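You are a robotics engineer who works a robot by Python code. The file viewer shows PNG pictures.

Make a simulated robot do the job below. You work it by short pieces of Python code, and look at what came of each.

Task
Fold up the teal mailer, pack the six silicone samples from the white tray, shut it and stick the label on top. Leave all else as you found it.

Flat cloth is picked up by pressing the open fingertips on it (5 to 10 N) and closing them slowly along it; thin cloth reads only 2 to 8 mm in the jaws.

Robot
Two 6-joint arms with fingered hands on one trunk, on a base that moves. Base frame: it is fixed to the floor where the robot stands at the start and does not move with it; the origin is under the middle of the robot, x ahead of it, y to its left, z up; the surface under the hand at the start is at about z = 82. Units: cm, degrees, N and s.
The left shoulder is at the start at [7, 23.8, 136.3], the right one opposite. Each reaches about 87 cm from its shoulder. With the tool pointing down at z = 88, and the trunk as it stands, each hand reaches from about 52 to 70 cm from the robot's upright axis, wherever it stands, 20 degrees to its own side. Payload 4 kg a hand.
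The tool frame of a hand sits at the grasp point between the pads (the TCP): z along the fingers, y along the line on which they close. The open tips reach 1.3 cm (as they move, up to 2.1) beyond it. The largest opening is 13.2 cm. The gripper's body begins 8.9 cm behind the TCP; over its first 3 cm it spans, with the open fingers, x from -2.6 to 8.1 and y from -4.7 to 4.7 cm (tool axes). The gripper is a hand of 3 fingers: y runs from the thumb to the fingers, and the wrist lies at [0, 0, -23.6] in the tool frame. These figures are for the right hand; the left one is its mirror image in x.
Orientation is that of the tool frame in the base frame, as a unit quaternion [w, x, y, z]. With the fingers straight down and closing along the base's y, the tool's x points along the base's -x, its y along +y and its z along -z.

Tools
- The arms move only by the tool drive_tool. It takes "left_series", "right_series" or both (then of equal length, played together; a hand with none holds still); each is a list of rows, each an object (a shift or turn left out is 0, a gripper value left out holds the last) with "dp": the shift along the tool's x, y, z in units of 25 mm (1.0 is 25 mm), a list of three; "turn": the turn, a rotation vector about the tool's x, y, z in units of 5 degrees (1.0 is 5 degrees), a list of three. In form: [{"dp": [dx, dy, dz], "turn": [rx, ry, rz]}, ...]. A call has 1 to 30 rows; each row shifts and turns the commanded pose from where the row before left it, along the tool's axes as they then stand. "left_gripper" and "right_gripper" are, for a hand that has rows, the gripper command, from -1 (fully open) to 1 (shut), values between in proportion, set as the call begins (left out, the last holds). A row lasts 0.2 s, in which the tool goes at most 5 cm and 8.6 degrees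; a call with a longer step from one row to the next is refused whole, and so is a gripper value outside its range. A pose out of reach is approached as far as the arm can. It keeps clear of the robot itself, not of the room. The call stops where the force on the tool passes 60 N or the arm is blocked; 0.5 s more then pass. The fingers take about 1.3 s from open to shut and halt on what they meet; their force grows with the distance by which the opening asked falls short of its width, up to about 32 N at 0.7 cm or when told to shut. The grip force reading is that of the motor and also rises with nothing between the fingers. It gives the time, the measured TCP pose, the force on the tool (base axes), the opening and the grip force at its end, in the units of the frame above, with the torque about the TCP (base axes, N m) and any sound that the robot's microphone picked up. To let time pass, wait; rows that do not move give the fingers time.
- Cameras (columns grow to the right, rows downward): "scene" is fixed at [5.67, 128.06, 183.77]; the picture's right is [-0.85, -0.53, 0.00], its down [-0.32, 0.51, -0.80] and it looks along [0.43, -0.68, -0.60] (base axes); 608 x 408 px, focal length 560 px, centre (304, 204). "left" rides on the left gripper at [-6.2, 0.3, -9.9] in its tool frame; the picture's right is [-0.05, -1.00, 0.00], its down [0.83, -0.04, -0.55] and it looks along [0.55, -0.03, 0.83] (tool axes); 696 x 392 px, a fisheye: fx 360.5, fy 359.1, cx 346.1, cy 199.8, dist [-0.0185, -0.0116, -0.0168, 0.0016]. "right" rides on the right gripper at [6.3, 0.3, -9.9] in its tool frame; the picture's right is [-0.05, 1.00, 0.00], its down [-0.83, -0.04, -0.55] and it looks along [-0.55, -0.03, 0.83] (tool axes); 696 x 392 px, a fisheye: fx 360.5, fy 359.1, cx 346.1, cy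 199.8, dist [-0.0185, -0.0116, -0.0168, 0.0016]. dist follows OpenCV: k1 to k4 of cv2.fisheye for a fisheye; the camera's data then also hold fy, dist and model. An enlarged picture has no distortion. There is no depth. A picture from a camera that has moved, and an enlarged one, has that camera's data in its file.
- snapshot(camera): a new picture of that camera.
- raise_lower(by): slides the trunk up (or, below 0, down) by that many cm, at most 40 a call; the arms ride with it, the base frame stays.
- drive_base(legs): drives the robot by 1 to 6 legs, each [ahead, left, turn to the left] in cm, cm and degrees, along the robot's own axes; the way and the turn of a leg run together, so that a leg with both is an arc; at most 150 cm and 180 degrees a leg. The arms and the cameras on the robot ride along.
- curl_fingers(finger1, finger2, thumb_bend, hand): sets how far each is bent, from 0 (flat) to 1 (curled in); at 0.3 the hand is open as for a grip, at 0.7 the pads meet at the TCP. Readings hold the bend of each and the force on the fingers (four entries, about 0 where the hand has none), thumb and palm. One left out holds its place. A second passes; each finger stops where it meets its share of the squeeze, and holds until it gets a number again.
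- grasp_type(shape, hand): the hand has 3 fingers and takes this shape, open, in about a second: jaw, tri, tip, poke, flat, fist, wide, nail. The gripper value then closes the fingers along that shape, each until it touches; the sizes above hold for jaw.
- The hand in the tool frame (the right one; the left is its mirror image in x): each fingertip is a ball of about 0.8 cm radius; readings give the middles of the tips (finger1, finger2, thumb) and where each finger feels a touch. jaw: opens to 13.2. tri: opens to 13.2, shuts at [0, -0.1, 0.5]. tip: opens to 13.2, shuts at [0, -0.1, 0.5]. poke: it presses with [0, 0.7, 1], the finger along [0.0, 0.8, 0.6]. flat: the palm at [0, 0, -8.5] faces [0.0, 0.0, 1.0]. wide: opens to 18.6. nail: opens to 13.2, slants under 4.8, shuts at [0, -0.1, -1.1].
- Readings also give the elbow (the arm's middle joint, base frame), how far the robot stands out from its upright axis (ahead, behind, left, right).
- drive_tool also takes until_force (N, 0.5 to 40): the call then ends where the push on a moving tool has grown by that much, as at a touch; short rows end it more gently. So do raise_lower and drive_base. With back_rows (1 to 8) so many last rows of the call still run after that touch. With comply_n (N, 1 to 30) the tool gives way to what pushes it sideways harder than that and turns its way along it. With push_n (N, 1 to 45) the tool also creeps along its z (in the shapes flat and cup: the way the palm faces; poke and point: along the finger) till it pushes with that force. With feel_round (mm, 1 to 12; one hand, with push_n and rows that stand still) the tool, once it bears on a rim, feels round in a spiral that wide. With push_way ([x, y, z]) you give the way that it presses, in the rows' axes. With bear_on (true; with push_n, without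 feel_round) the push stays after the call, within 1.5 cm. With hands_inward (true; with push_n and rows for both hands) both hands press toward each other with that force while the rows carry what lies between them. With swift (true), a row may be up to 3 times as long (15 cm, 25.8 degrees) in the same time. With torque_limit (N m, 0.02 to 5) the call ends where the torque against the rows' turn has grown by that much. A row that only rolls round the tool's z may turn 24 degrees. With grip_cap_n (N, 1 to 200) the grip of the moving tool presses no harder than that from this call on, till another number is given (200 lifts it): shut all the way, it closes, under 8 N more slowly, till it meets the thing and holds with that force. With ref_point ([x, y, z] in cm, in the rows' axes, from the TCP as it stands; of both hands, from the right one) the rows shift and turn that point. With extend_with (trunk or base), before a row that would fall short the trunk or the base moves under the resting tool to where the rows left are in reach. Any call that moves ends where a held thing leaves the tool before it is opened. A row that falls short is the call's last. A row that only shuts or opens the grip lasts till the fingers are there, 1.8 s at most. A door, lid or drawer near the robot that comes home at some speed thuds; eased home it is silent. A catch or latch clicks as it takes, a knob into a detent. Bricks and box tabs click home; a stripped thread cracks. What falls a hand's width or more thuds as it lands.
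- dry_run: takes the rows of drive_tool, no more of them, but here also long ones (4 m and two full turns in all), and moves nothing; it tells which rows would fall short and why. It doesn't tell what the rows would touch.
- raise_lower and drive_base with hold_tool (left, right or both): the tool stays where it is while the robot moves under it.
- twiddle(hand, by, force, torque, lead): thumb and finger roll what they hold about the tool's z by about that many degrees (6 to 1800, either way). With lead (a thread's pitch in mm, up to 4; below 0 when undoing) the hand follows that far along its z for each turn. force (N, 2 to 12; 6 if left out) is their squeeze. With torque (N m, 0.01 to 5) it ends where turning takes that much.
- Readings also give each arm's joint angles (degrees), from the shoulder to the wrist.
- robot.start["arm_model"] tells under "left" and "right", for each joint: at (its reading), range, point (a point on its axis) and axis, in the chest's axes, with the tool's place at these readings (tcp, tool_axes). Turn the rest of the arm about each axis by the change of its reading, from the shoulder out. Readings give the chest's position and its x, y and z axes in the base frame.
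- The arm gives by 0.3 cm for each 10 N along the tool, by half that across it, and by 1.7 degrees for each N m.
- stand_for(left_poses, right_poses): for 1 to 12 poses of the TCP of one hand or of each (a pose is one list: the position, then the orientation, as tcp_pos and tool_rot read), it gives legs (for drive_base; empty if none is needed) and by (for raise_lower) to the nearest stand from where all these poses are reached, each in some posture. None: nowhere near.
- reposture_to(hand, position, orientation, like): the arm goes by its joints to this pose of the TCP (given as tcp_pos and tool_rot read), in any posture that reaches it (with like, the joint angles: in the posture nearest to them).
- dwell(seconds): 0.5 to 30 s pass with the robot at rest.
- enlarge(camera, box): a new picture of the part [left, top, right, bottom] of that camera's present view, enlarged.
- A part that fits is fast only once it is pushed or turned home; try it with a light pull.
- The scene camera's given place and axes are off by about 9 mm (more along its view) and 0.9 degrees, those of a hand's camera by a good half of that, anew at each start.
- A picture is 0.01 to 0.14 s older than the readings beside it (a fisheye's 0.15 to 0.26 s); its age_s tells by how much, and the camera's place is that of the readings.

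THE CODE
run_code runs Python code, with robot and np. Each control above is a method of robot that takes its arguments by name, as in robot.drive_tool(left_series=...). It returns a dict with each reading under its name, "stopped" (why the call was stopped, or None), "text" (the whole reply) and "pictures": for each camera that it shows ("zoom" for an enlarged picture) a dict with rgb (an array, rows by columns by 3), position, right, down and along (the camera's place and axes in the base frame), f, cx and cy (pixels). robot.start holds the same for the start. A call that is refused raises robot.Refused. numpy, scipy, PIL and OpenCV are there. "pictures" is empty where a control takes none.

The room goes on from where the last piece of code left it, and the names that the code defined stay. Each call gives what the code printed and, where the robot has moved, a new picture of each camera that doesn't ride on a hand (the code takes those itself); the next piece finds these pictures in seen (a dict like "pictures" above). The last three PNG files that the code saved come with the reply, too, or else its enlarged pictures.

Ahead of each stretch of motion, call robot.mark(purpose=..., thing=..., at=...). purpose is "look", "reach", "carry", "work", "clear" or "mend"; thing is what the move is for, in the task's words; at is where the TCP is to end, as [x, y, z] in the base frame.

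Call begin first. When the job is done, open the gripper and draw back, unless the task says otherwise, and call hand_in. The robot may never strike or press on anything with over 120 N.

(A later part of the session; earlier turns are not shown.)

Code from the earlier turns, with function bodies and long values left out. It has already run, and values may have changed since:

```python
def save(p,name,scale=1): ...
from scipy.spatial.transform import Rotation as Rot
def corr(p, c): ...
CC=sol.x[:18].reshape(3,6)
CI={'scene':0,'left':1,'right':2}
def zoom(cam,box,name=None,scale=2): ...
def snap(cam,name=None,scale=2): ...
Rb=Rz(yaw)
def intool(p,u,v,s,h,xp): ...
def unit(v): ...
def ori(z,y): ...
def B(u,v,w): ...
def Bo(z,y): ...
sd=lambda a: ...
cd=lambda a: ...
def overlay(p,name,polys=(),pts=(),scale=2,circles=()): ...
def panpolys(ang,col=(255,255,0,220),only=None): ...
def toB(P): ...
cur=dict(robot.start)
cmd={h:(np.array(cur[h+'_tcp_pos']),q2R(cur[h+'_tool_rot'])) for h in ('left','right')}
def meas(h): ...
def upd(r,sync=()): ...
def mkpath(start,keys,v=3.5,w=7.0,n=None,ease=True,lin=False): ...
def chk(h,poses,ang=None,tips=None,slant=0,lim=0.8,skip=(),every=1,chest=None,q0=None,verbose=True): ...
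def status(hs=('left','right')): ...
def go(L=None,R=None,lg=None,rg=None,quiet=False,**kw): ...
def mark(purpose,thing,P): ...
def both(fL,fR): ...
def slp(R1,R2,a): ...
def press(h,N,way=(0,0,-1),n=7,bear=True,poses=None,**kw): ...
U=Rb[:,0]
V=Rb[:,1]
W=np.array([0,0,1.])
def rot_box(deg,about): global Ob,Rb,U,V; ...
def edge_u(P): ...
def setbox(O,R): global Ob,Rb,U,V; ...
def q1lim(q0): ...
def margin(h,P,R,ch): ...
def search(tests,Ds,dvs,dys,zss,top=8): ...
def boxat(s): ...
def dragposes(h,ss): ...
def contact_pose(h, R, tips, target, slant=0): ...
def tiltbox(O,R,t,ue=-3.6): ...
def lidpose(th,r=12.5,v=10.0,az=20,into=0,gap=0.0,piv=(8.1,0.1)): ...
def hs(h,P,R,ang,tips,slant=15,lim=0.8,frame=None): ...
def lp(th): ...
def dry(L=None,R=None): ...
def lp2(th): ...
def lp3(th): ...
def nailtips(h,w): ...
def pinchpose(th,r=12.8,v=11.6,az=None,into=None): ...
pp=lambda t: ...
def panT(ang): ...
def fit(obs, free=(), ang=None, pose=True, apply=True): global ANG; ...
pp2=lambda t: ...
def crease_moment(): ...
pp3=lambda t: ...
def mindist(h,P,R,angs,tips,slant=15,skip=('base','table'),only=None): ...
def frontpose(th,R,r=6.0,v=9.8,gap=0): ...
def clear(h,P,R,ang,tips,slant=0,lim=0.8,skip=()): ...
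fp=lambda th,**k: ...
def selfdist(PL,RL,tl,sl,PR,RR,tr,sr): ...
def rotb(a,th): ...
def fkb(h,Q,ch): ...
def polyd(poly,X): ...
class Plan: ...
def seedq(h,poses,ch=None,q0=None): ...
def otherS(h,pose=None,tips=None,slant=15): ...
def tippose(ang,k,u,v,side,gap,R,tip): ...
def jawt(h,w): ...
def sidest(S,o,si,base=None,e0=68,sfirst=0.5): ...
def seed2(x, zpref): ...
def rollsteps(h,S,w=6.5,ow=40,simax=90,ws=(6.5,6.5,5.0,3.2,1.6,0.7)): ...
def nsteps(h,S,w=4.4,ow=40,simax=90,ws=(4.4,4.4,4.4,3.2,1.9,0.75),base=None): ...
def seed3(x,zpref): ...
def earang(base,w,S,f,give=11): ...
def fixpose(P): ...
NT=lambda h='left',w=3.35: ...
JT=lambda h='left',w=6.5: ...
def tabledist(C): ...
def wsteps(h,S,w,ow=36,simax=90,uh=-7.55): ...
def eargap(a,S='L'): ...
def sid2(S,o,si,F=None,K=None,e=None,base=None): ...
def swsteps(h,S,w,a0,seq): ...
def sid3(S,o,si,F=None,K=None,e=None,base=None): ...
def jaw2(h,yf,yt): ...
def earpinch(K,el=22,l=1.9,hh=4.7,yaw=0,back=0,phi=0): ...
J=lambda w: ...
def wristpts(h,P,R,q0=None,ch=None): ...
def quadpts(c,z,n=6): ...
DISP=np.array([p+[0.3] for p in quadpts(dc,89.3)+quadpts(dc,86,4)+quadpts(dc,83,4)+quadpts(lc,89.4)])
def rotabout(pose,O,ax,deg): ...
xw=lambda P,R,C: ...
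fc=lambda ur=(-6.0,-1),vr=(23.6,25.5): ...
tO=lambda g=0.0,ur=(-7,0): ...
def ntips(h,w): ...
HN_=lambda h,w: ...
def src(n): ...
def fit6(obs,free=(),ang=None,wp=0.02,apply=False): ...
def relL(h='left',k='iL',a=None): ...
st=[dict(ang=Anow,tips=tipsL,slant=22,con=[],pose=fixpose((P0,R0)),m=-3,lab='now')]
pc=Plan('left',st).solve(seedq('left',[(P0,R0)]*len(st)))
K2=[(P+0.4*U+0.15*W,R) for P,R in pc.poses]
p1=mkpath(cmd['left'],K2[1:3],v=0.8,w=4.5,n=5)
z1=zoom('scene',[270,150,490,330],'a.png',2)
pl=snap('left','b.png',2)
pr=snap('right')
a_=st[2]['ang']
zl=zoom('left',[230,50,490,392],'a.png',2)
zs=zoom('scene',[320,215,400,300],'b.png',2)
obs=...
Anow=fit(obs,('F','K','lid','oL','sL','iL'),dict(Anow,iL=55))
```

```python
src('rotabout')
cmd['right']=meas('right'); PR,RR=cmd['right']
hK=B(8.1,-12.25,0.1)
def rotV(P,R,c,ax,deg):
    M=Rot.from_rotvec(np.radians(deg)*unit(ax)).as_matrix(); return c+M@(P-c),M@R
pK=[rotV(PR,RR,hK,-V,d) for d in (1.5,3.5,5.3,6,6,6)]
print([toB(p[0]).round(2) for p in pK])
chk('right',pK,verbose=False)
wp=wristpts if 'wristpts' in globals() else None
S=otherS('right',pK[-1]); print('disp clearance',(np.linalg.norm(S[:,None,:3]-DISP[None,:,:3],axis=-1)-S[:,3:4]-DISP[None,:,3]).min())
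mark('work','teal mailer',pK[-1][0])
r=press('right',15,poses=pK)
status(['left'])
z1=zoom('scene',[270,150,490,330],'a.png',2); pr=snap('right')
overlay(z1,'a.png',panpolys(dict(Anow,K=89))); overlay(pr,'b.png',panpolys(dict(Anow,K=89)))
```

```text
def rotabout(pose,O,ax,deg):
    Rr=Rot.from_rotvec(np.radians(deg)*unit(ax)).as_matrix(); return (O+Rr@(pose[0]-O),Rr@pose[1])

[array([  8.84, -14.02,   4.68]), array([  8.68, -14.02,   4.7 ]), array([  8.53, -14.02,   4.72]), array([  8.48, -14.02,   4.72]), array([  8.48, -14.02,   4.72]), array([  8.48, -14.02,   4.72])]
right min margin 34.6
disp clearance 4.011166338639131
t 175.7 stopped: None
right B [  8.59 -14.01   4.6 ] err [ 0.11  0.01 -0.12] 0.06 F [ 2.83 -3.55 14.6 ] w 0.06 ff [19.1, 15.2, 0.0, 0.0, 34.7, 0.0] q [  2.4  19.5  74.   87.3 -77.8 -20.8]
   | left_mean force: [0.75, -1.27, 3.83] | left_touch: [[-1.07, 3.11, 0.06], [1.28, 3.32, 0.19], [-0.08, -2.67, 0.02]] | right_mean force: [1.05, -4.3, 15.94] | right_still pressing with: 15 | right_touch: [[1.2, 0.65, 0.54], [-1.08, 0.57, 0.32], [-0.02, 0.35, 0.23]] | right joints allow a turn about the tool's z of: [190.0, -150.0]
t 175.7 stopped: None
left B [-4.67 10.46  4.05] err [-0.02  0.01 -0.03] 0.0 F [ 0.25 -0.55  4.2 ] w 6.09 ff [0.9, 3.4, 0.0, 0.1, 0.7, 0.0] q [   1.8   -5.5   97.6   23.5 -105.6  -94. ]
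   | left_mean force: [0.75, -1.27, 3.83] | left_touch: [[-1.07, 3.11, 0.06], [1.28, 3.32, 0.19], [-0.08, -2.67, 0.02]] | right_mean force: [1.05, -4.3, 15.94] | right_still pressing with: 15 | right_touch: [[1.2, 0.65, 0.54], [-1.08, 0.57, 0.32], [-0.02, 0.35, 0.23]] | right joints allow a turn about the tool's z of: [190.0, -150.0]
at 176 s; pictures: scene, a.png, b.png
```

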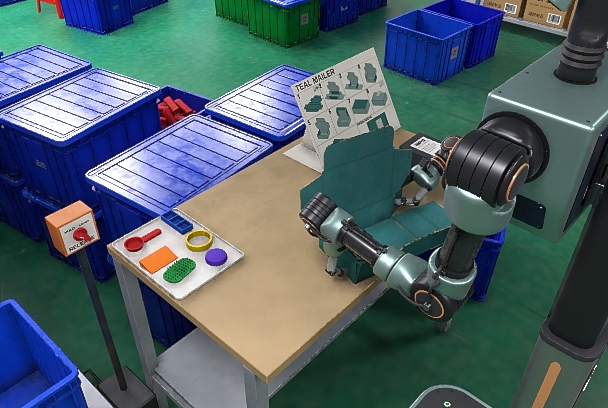

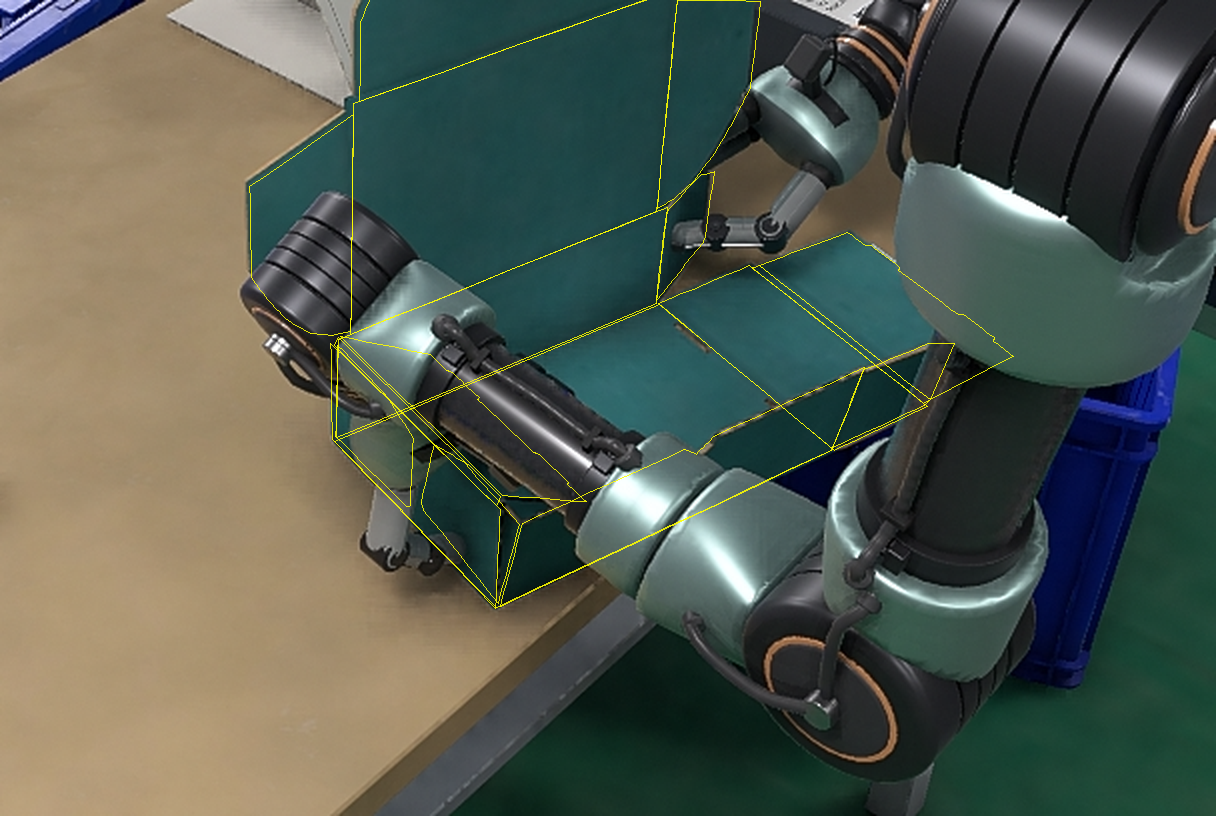

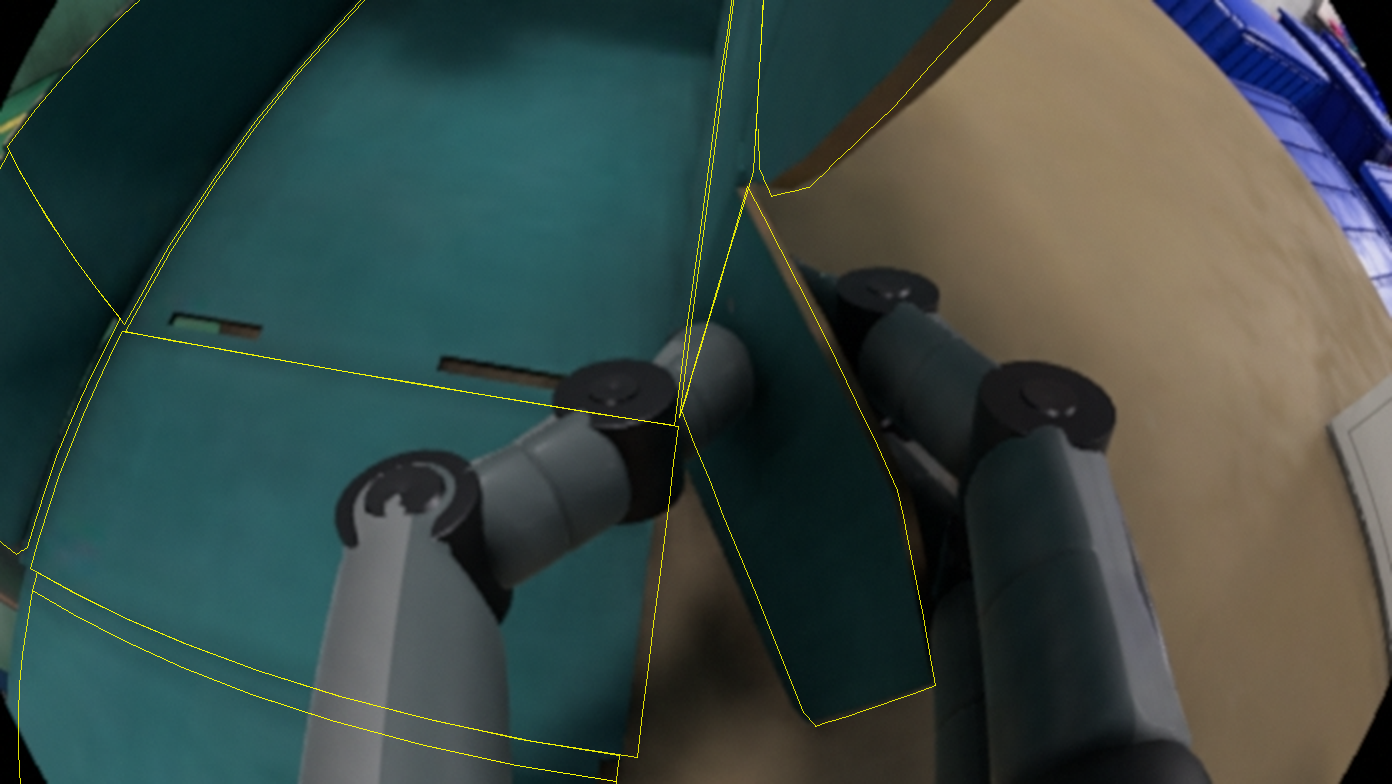

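```python
Anow['K']=88.5
cmd['left']=meas('left'); P0,R0=cmd['left']
mark('work','teal mailer',P0-1.2*W)
r=press('left',16,poses=[(P0-0.1*V,R0)]+[(P0-0.2*V,R0)]*8,bear=True,lg=0.32)
status(['right'])
zl=zoom('left',[230,50,490,392],'a.png',2)
zs=zoom('scene',[320,215,400,300],'b.png',2)
print(cur['left_fingertips'],cur['left_grasp_force']); relL()
```

```text
t 177.8 stopped: None
left B [-4.7  10.38  3.18] err [-0.03  0.12 -0.87] 0.43 F [ 0.75  1.   13.7 ] w 6.0 ff [3.0, 7.1, 0.0, 0.0, 1.4, 0.1] q [   1.7   -5.2   96.1   24.1 -103.9  -94.7]
   | left_mean force: [0.84, 1.19, 11.86] | left_still pressing with: 16 | left_touch: [[-1.08, 3.26, 0.02], [1.16, 3.52, 0.0], [-0.14, -2.79, -0.16]] | right_mean force: [1.3, -4.67, 14.49] | right_still pressing with: 15 | right_touch: [[1.18, 0.67, 0.51], [-1.13, 0.59, 0.39], [0.01, 0.41, 0.19]] | left joints allow a turn about the tool's z of: [70.0, -260.0]
t 177.8 stopped: None
right B [  8.54 -14.02   4.61] err [-0.05 -0.    0.01] 0.16 F [ 3.05 -3.56 14.7 ] w 0.06 ff [19.5, 15.5, 0.1, 0.0, 34.3, 0.1] q [  2.4  19.5  74.   87.2 -77.8 -20.9]
   | left_mean force: [0.84, 1.19, 11.86] | left_still pressing with: 16 | left_touch: [[-1.08, 3.26, 0.02], [1.16, 3.52, 0.0], [-0.14, -2.79, -0.16]] | right_mean force: [1.3, -4.67, 14.49] | right_still pressing with: 15 | right_touch: [[1.18, 0.67, 0.51], [-1.13, 0.59, 0.39], [0.01, 0.41, 0.19]] | left joints allow a turn about the tool's z of: [70.0, -260.0]
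[[-1.21, 3.82, -0.22], [1.24, 4.02, -0.3], [-0.04, -3.37, -0.49]] 4.9
P [-4.7  10.38  3.18] z [ 0.01 -0.49 -0.87] y [ 0.09 -0.87  0.49] tips [array([-5.55,  7.07,  5.28]), array([-3.09,  7.15,  5.36]), array([-5.06, 13.54,  1.96])]
iL [array([-5.55, 26.82, -0.18]), array([-3.09, 26.71, -0.2 ]), array([-5.06, 23.02,  6.03])]
at 178 s; pictures: scene, a.png, b.png
```

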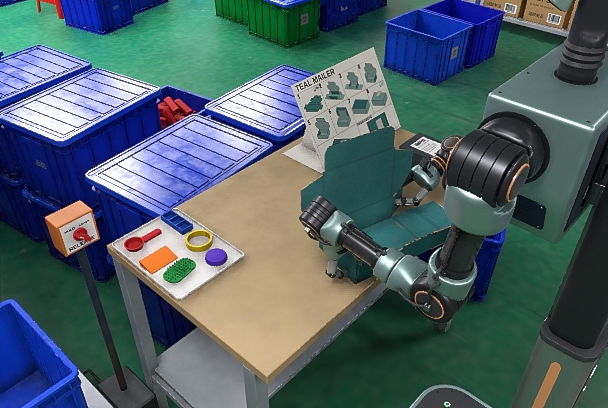

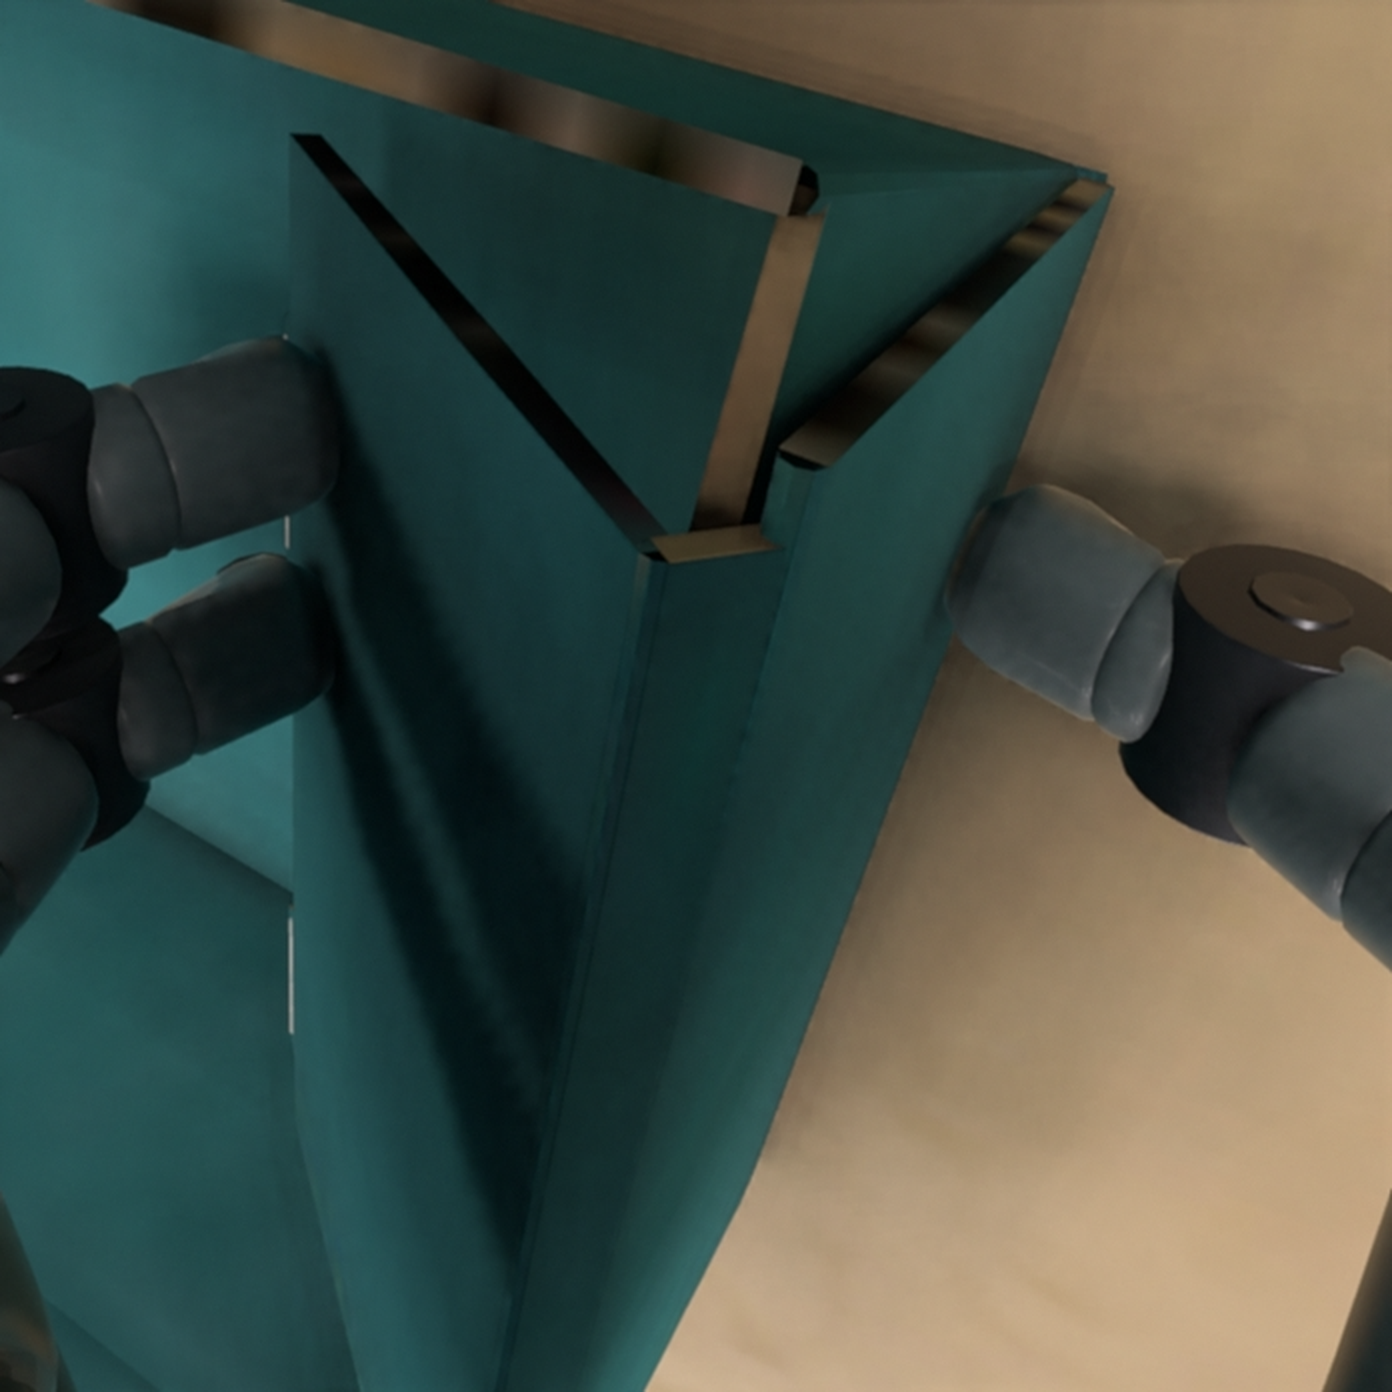

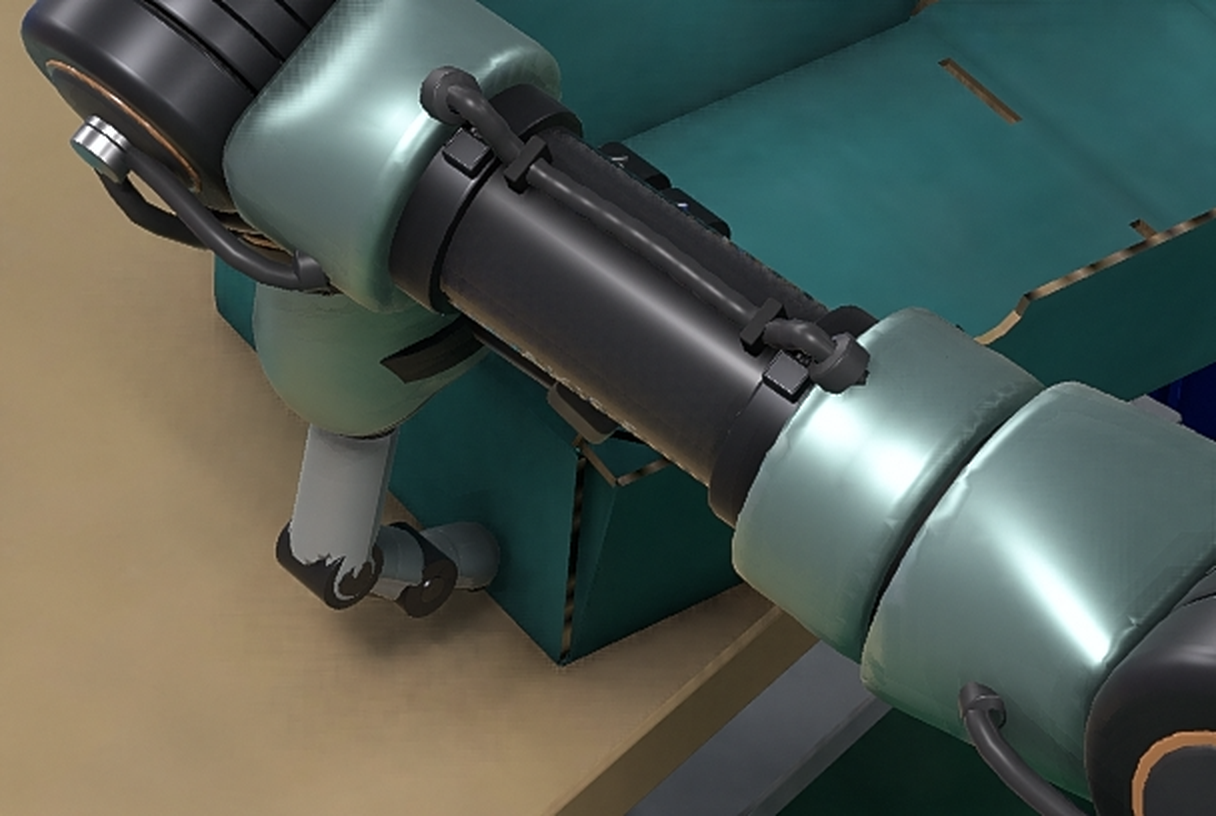

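```python
mark('clear','teal mailer',meas('right')[0])
r=upd(robot.grasp_type(shape='wide',hand='right'))
cmd['right']=meas('right'); status()
print(cur['right_fingertips'],cur['right_bend'])
z1=zoom('scene',[270,150,490,330],'a.png',2); pr=snap('right','b.png')
overlay(z1,'a.png',panpolys(Anow))
```

```text
t 178.7 stopped: None
left B [-4.7  10.4   3.13] err [ 0.    0.02 -0.05] 0.16 F [ 0.34  1.91 12.9 ] w 6.01 ff [3.2, 6.5, 0.0, 0.0, 1.2, 0.0] q [   1.6   -5.2   96.2   24.2 -104.   -94.7]
right B [  8.16 -13.81   4.03] err [0. 0. 0.] 0.0 F [ 0.13 -0.05 -0.3 ] w 14.64 ff [0.0, 0.1, 0.1, 0.0, 0.0, 0.0] q [  2.3  19.1  73.3  86.6 -77.8 -21.2]
   | left_still pressing with: 16 | left_touch: [[-1.07, 3.34, 0.0], [1.25, 3.5, 0.07], [-0.08, -2.67, -0.09]]
[[1.22, 9.31, -0.53], [-1.21, 9.39, -0.6], [-0.02, -9.52, -0.95]] [0.11, 0.1, 0.34]
at 179 s; pictures: scene, b.png, a.png
```

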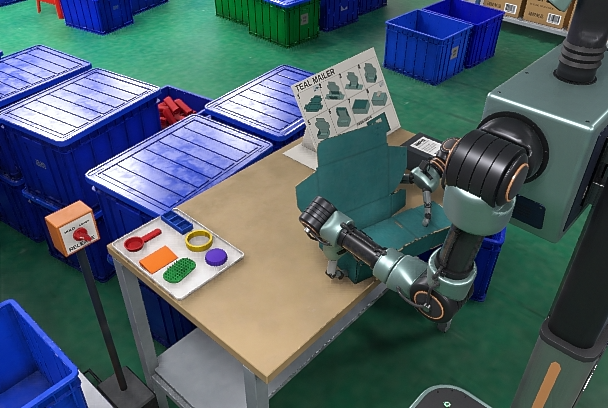

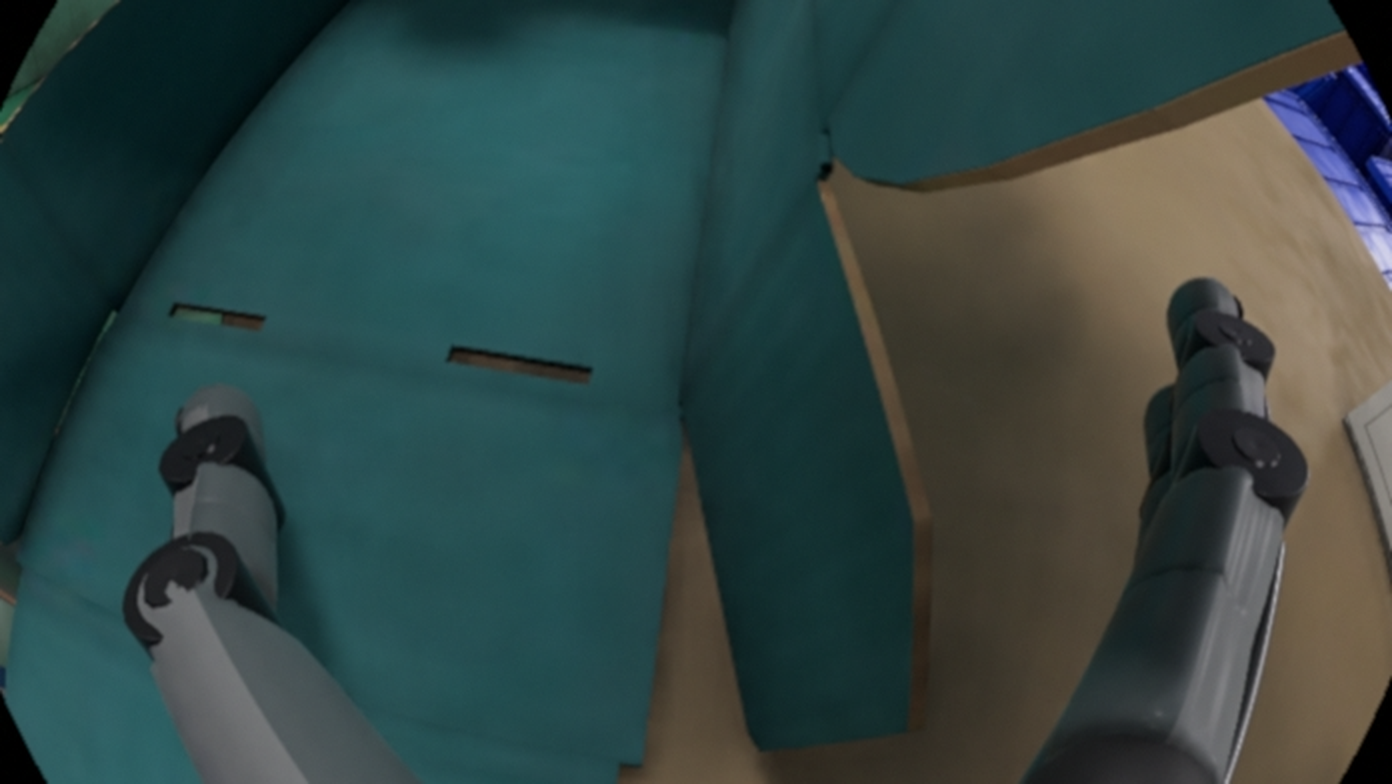

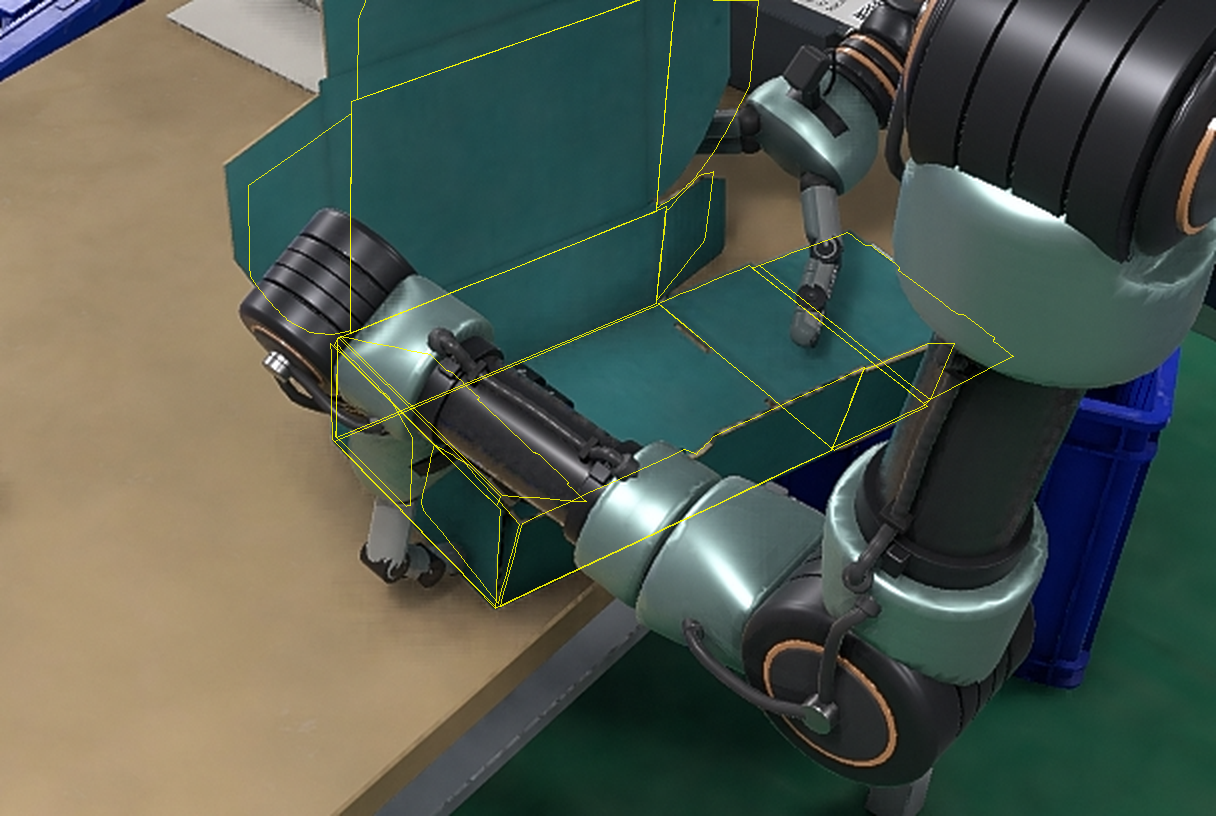

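```python
s_=robot.snapshot(camera='right'); print({k:v for k,v in s_.items() if k not in('pictures','text')}.keys())
if 'right_fingertips' in s_: upd(s_); print(cur['right_fingertips'],cur['right_gripper_width'],cur['right_bend'])
pr=corr(s_['pictures']['right'],CC[CI['right']]); save(pr,'b.png',2)
for nm,u,v,xp in (('th tip',222,425,0),('th DIP',202,452,1.1),('th PIP',182,585,1.1),('f1 tip',1202,312,1.2),('f1 DIP',1235,338,2.3),('f1 PIP',1250,450,2.3)):
    print(nm,intool(pr,u/2,v/2,cur,'right',xp).round(2))
obs=[(z1,234,258,2,'flL',22.4,18.1,0),(z1,225,163,2,'flL',28.5,18.1,0),(z1,660,301,2,'base',8.1,-12.45,0),(z1,498,606,2,'base',-8.2,12.55,-0.1),(z1,846,229,2,'iR',7.5,-28,0),(z1,724,180,2,'eKR',13.8,-19.95,0),
(pr,218,316,2,'base',-4.25,-11.9,0.1),(pr,520,364,2,'base',4.25,-11.9,0.1),(pr,824,182,2,'K',15.3,-12.25,0),(pr,120,312,2,'base',-8.1,-12.45,0),(pr,643,764,2,'oR',8.2,-20.05,0.1),(pr,683,412,2,'base',8.1,-12.45,0.1),(pr,918,728,2,'eKR',13.8,-19.95,0),(pr,760,750,2,'eKR',8.6,-19.95,0)]
Anow=fit(obs,('K','lid','eKR'),dict(Anow,K=81,eKR=-10))
overlay(pr,'a.png',panpolys(Anow))
```

```text
dict_keys(['stopped', 'taken'])
th tip [ 0.   -9.39 -0.94]
th DIP [ 1.1  -7.76 -3.29]
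th PIP [ 1.1  -6.43 -6.  ]
f1 tip [ 1.2   9.24 -0.64]
f1 DIP [ 2.3   7.39 -3.49]
f1 PIP [ 2.3   5.76 -5.87]
dpose [ 0.02 -0.04 -0.13] {'K': 80.9, 'lid': -0.8, 'eKR': -15.9} res [0.18 0.12 0.21 0.27 0.31 0.19 0.12 0.09 0.08 0.26 0.08 0.07 0.02 0.07]
at 179 s; pictures: b.png, a.png
```

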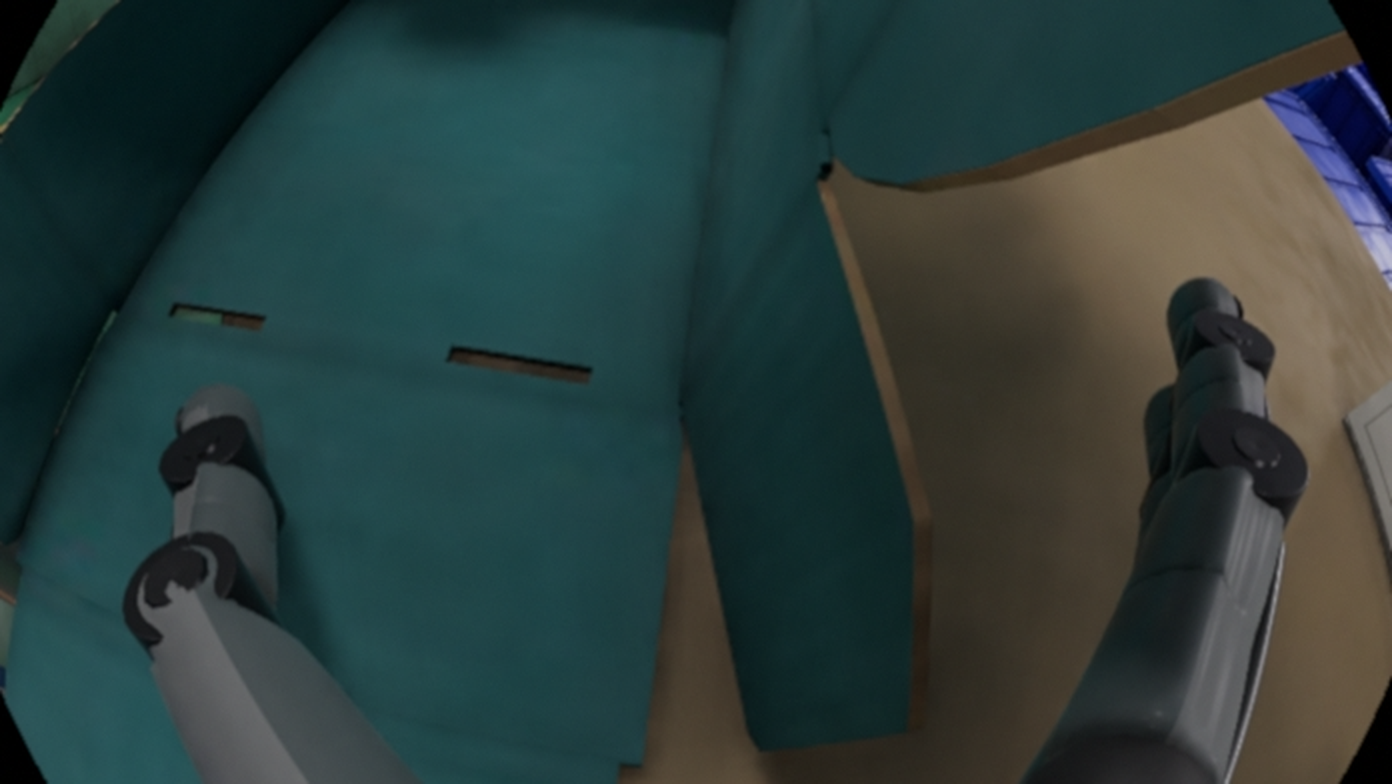

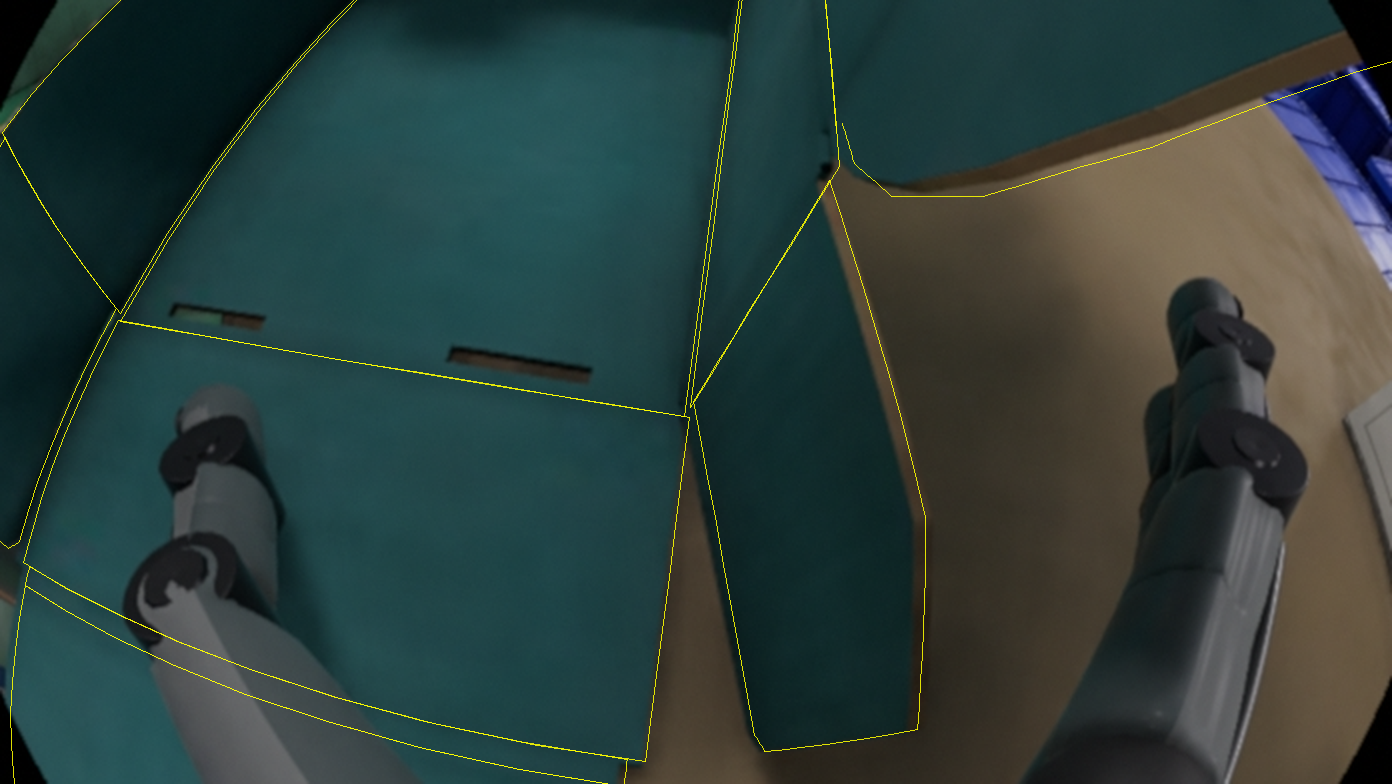

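```python
WT=[[1.2,10.1,-1.2],[-1.2,10.1,-1.2],[0,-10.2,-1.5]]; WS=-38
def wpose(F,T,el):
    # pose from finger-mid and thumb positions (box frame), z at elevation el pointing +v
    F=B(*F);T=B(*T); y=unit(F-T); z=Rb@np.array([0,cd(el),-sd(el)]); z=unit(z-y*(z@y)); R=ori(z,y)
    return (F+T)/2+R[:,2]*1.35,R
kW=[wpose((14.6,-15.6,4.7),(-5.0,-20.6,5.9),22),wpose((11.6,-17.2,4.6),(-8.1,-21.6,6.0),21),wpose((10.0,-17.9,4.6),(-10.0,-21.0,5.6),20),wpose((9.95,-18.3,4.7),(-10.3,-18.9,5.0),20)]
pw=mkpath(cmd['right'],kW,v=2.2,w=5)
for i,(P,R) in enumerate(pw):
    # angle of the back ear that the fingers leave room for
    ph=next(p for p in range(-16,60,2) if 'eKR' not in clear('right',P,R,dict(Anow,eKR=p),WT,WS,0.0))
    print(i,toB(P).round(1),[toB(P+R@np.array(t)).round(1) for t in WT[1:]],'eKR',ph,clear('right',P,R,dict(Anow,eKR=ph),WT,WS,1.0))
chk('right',pw,every=3)
print(min((np.linalg.norm(otherS('right',p,WT,WS)[:,None,:3]-DISP[None,:,:3],axis=-1)-otherS('right',p,WT,WS)[:,3:4]-DISP[None,:,3]).min() for p in pw))
```

```text
0 [  7.9 -14.2   4.2] [array([ 18.1, -14.3,   5.2]), array([ -2. , -17.1,   3.3])] eKR -16 {}
1 [  7.2 -15.1   4.5] [array([ 17.4, -14.8,   4.8]), array([ -2.6, -18.2,   4.1])] eKR -16 {}
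2 [  6.  -16.    4.7] [array([ 16.2, -15.4,   4.2]), array([ -3.7, -19.5,   5.1])] eKR -16 {}
3 [  4.6 -16.8   4.8] [array([ 14.7, -15.9,   3.6]), array([ -4.9, -20.7,   5.9])] eKR -16 {}
4 [  2.7 -17.6   4.8] [array([ 12.9, -16.8,   3.5]), array([ -6.8, -21.3,   6. ])] eKR -10 {'eKR': ('f2m', 0.2)}
5 [  0.7 -18.3   4.8] [array([ 10.8, -17.9,   3.5]), array([ -9. , -21.7,   5.9])] eKR 6 {'eFR': ('thtip', 0.82), 'eKR': ('f1DIP', 0.06)}
6 [ -0.3 -17.9   4.6] [array([  9.9, -18.3,   3.4]), array([-10.3, -20.5,   5.5])] eKR 16 {'eFR': ('thd', 0.28), 'eKR': ('f1DIP', 0.21)}
7 [ -0.3 -17.5   4.4] [array([  9.8, -18.5,   3.5]), array([-10.4, -19.5,   5.2])] eKR 16 {'eFR': ('thd', -0.24), 'eKR': ('f1DIP', 0.1)}
8 [ -0.2 -17.3   4.4] [array([  9.9, -18.6,   3.5]), array([-10.4, -19. ,   5.1])] eKR 16 {'eFR': ('thd', -0.67), 'eKR': ('f1DIP', 0.16)}
r 0 [  7.9 -14.2   4.2] q [  3.  19.  72.  86. -80. -20.]   {}
r 3 [  4.6 -16.8   4.8] q [  5.  22.  68.  89. -91. -14.]   {}
r 6 [ -0.3 -17.9   4.6] q [-10.  25.  81.  98. -80. -14.]   {}
r 8 [ -0.2 -17.3   4.4] q [-14.  25.  84. 100. -74. -14.]   {}
right min margin 23.5
2.0221543713864545
at 179 s; pictures: none, as the robot has not moved
```

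```python
kW[2]=wpose((9.9,-17.9,4.6),(-10.2,-20.9,5.6),20)
pw=mkpath(cmd['right'],kW[:3],v=2.0,w=5)
mark('reach','teal mailer',pw[-1][0])
r=go(R=pw,rg=-1)
status(['left']); print(cur['right_fingertips'])
z1=zoom('scene',[290,150,490,310],'a.png',2); pr=snap('right','b.png')
a_=dict(Anow,eKR=14)
overlay(z1,'a.png',panpolys(a_)); overlay(pr,'b.png',panpolys(a_))
```

```text
t 181.5 stopped: None
right B [ -0.41 -18.3    4.56] err [-0.05 -0.15 -0.08] 0.37 F [ 0.08 -0.18  0.6 ] w 18.48 ff [0.7, 0.0, 0.0, 0.0, 0.0, 0.1] q [ -9.5  25.6  79.6  98.6 -82.5 -14.5]
   | left_still pressing with: 16 | left_touch: [[-1.07, 3.32, 0.02], [1.19, 3.57, -0.01], [-0.17, -2.83, -0.03]] | right_touch: [[0.91, 8.05, -3.0], -, -] | right joints allow a turn about the tool's z of: [180.0, -150.0]
t 181.5 stopped: None
left B [-4.77 10.46  2.97] err [-0.03  0.05 -0.21] 0.36 F [-1.    0.97 15.4 ] w 6.01 ff [4.2, 7.4, 0.0, 0.0, 1.7, 0.0] q [   1.7   -5.3   95.8   23.8 -103.7  -95. ]
   | left_still pressing with: 16 | left_touch: [[-1.07, 3.32, 0.02], [1.19, 3.57, -0.01], [-0.17, -2.83, -0.03]] | right_touch: [[0.91, 8.05, -3.0], -, -] | right joints allow a turn about the tool's z of: [180.0, -150.0]
[[1.15, 10.15, -1.4], [-1.25, 10.14, -1.26], [-0.04, -10.11, -1.52]]
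at 181 s; pictures: scene, a.png, b.png
```

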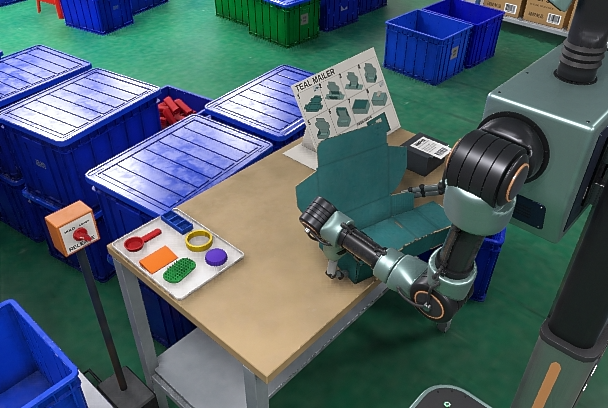

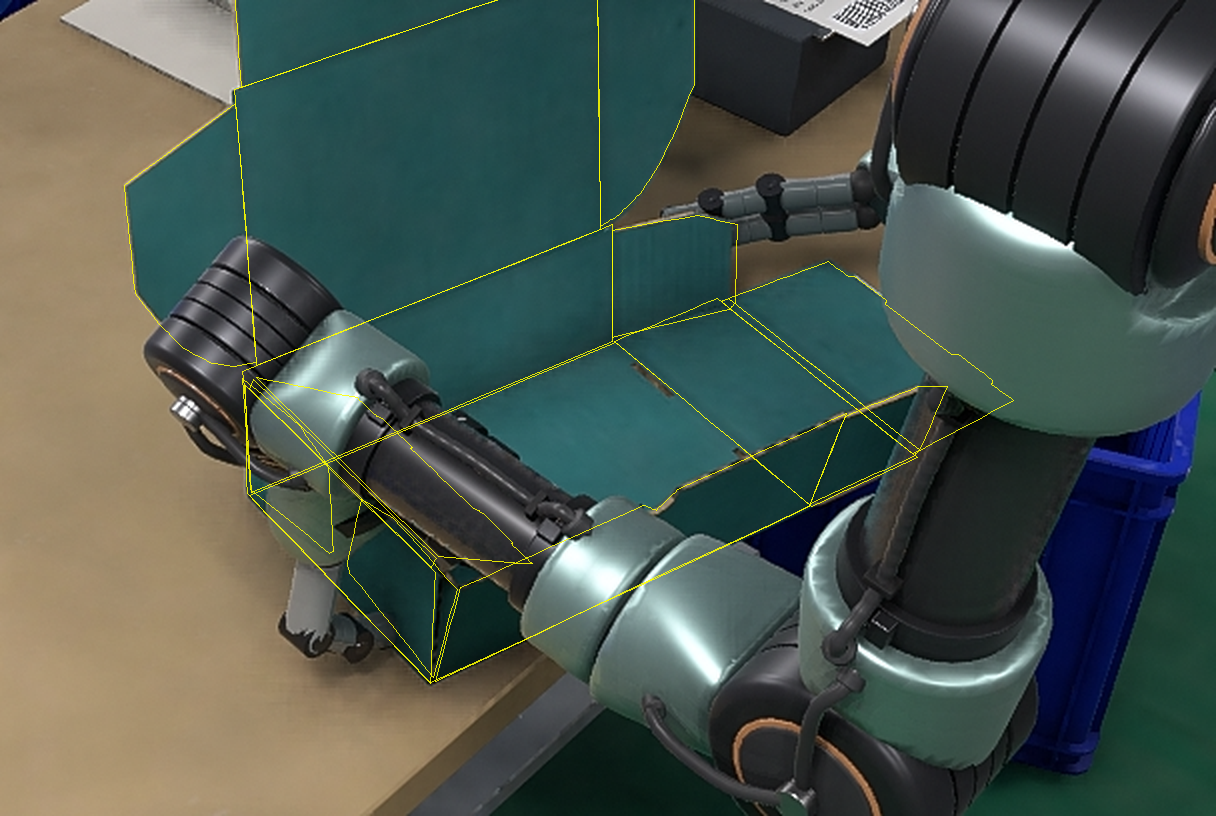

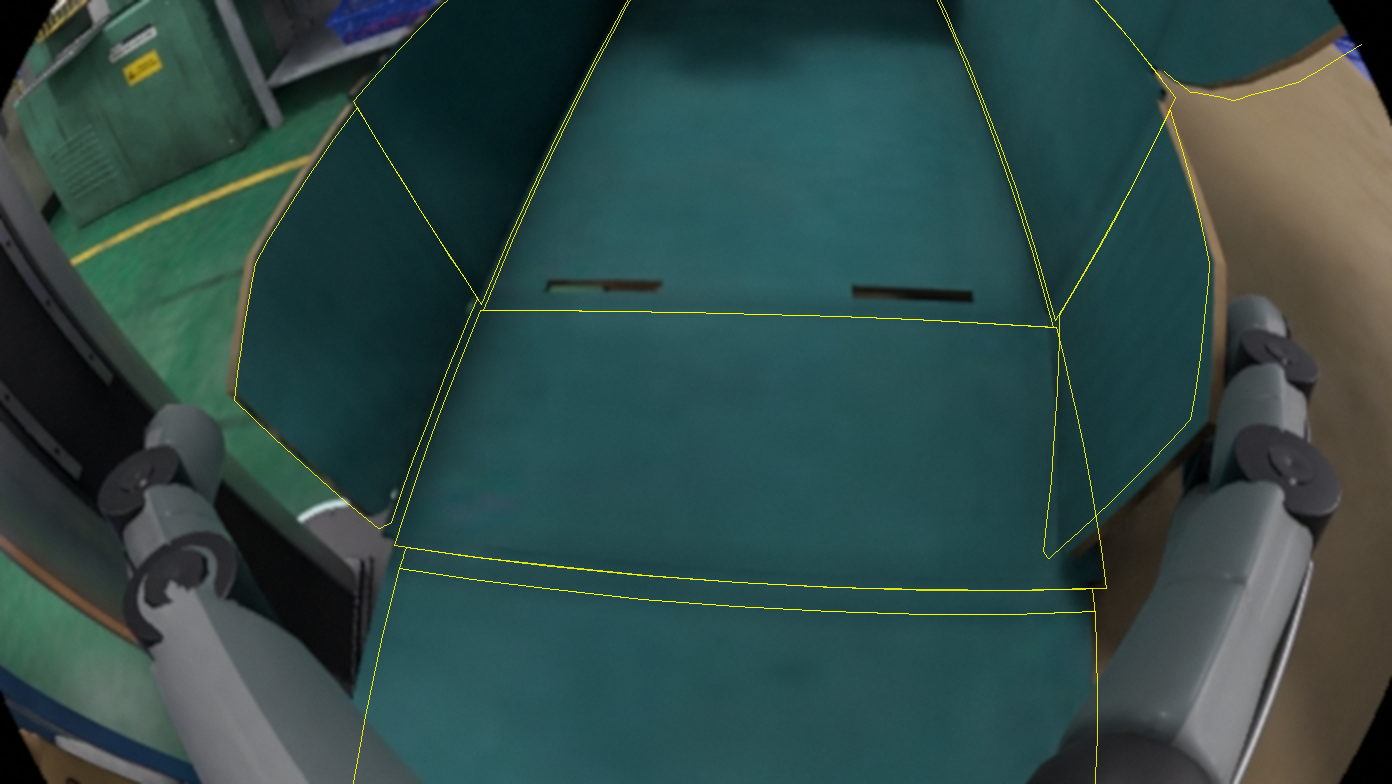

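```python
k4=wpose((9.9,-18.4,4.8),(-10.4,-18.9,4.9),20)
p4=mkpath(cmd['right'],[k4],v=2,w=4)
Rw=Bo((0,cd(20),-sd(20)),(1,0,0))
JT=jawt('right',7.5)
def earangle(P,R,tips,k):
    # largest fold that the tips force on ear k
    for ph in np.arange(0,170,1.):
        Rp,tp=panT(dict(Anow,**{k:ph}))[k]
        T=[tips[2]] if k=='eFR' else tips[:2]
        L=np.array([Rp.T@(P+R@np.array(t)-tp) for t in T])
        if (L[:,2]<-0.9).all(): return ph,L[:,:2].round(1).tolist()
for v in (-17.3,-15,-13,-11,-9.8,-9.2,-8.6):
    P=B(0,v,4.9); print(v,earangle(P,Rw,JT,'eFR'),earangle(P,Rw,JT,'eKR'))
P=B(0,-9.2,4.9); print(clear('right',P,Rw,dict(Anow,eFR=143,eKR=143),JT,12,1.5))
chk('right',mkpath(k4,[(P,Rw)]),every=2)
mark('work','teal mailer',k4[0])
r=go(R=p4)
p5=mkpath(cmd['right'],[(B(0,-15.5,4.9),Rw)],n=5,ease=False)
p5=[cmd['right']]+p5
r=go(R=p5,rg=1-2*7.5/18.6)
status(['left']); print(cur['right_fingertips'])
pr=snap('right','b.png')
```

```text
-17.3 (np.float64(57.0), [[-11.8, -17.9]]) (np.float64(63.0), [[12.9, -17.7], [10.6, -17.7]])
-15 (np.float64(82.0), [[-11.8, -16.6]]) (np.float64(89.0), [[12.9, -16.6], [10.6, -16.3]])
-13 (np.float64(109.0), [[-11.8, -16.3]]) (np.float64(115.0), [[12.9, -16.6], [10.6, -15.9]])
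-11 (np.float64(132.0), [[-11.8, -16.9]]) (np.float64(135.0), [[12.9, -17.4], [10.6, -16.5]])
-9.8 (np.float64(142.0), [[-11.8, -17.6]]) (np.float64(143.0), [[12.9, -18.1], [10.6, -17.2]])
-9.2 (np.float64(146.0), [[-11.8, -18.0]]) (np.float64(146.0), [[12.9, -18.6], [10.6, -17.7]])
-8.6 (np.float64(149.0), [[-11.8, -18.5]]) (np.float64(149.0), [[12.9, -19.0], [10.6, -18.1]])
{'eFR': ('thtip', -0.21), 'eKR': ('f1tip', -0.33)}
r 0 [ -0.2 -16.1   4.5] q [-14.  23.  85.  97. -73. -13.]   {}
r 2 [ -0.  -10.2   4.8] q [-12.  15.  88.  88. -72.  -9.]   {}
r 3 [ 0.  -9.2  4.9] q [-12.  13.  88.  86. -71.  -8.]   {}
right min margin 35.9
t 182.7 stopped: None
right B [ -0.22 -17.45   4.26] err [ 0.06 -0.07 -0.13] 0.29 F [ 0.81  0.15 -0.4 ] w 18.48 ff [0.6, 0.0, 0.0, 0.1, 0.2, 0.0] q [-14.5  25.3  84.5 100.3 -73.3 -15. ]
   | left_still pressing with: 16 | left_touch: [[-1.07, 3.25, -0.03], [1.25, 3.51, -0.03], [-0.05, -2.74, -0.12]] | right_touch: [[1.01, 8.18, -2.9], -, -] | right joints allow a turn about the tool's z of: [180.0, -150.0]
t 184.2 stopped: None
right B [  0.07 -15.82   4.77] err [ 0.07 -0.32 -0.13] 0.36 F [-0.18 -2.72  0.6 ] w 16.78 ff [0.0, 0.6, 0.0, 0.0, 1.2, 0.0] q [-14.9  23.2  87.   98.  -71.2 -12.8]
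   | left_still pressing with: 16 | left_touch: [[-1.17, 3.33, -0.03], [1.14, 3.5, 0.02], [-0.1, -2.79, -0.11]] | right_touch: [-, [-0.87, 6.82, -3.93], [0.27, -6.16, -3.85]] | right joints allow a turn about the tool's z of: [180.0, -160.0]
t 184.2 stopped: None
left B [-4.79 10.3   2.86] err [-0.05 -0.11 -0.32] 0.34 F [ 0.2   0.53 15.  ] w 6.01 ff [4.3, 7.2, 0.0, 0.0, 1.9, 0.0] q [   1.7   -5.3   95.7   23.7 -103.6  -95.1]
   | left_still pressing with: 16 | left_touch: [[-1.17, 3.33, -0.03], [1.14, 3.5, 0.02], [-0.1, -2.79, -0.11]] | right_touch: [-, [-0.87, 6.82, -3.93], [0.27, -6.16, -3.85]] | right joints allow a turn about the tool's z of: [180.0, -160.0]
[[1.21, 9.41, -0.86], [-1.17, 8.93, -0.51], [0.03, -8.66, -0.37]]
at 184 s; pictures: scene, b.png
```

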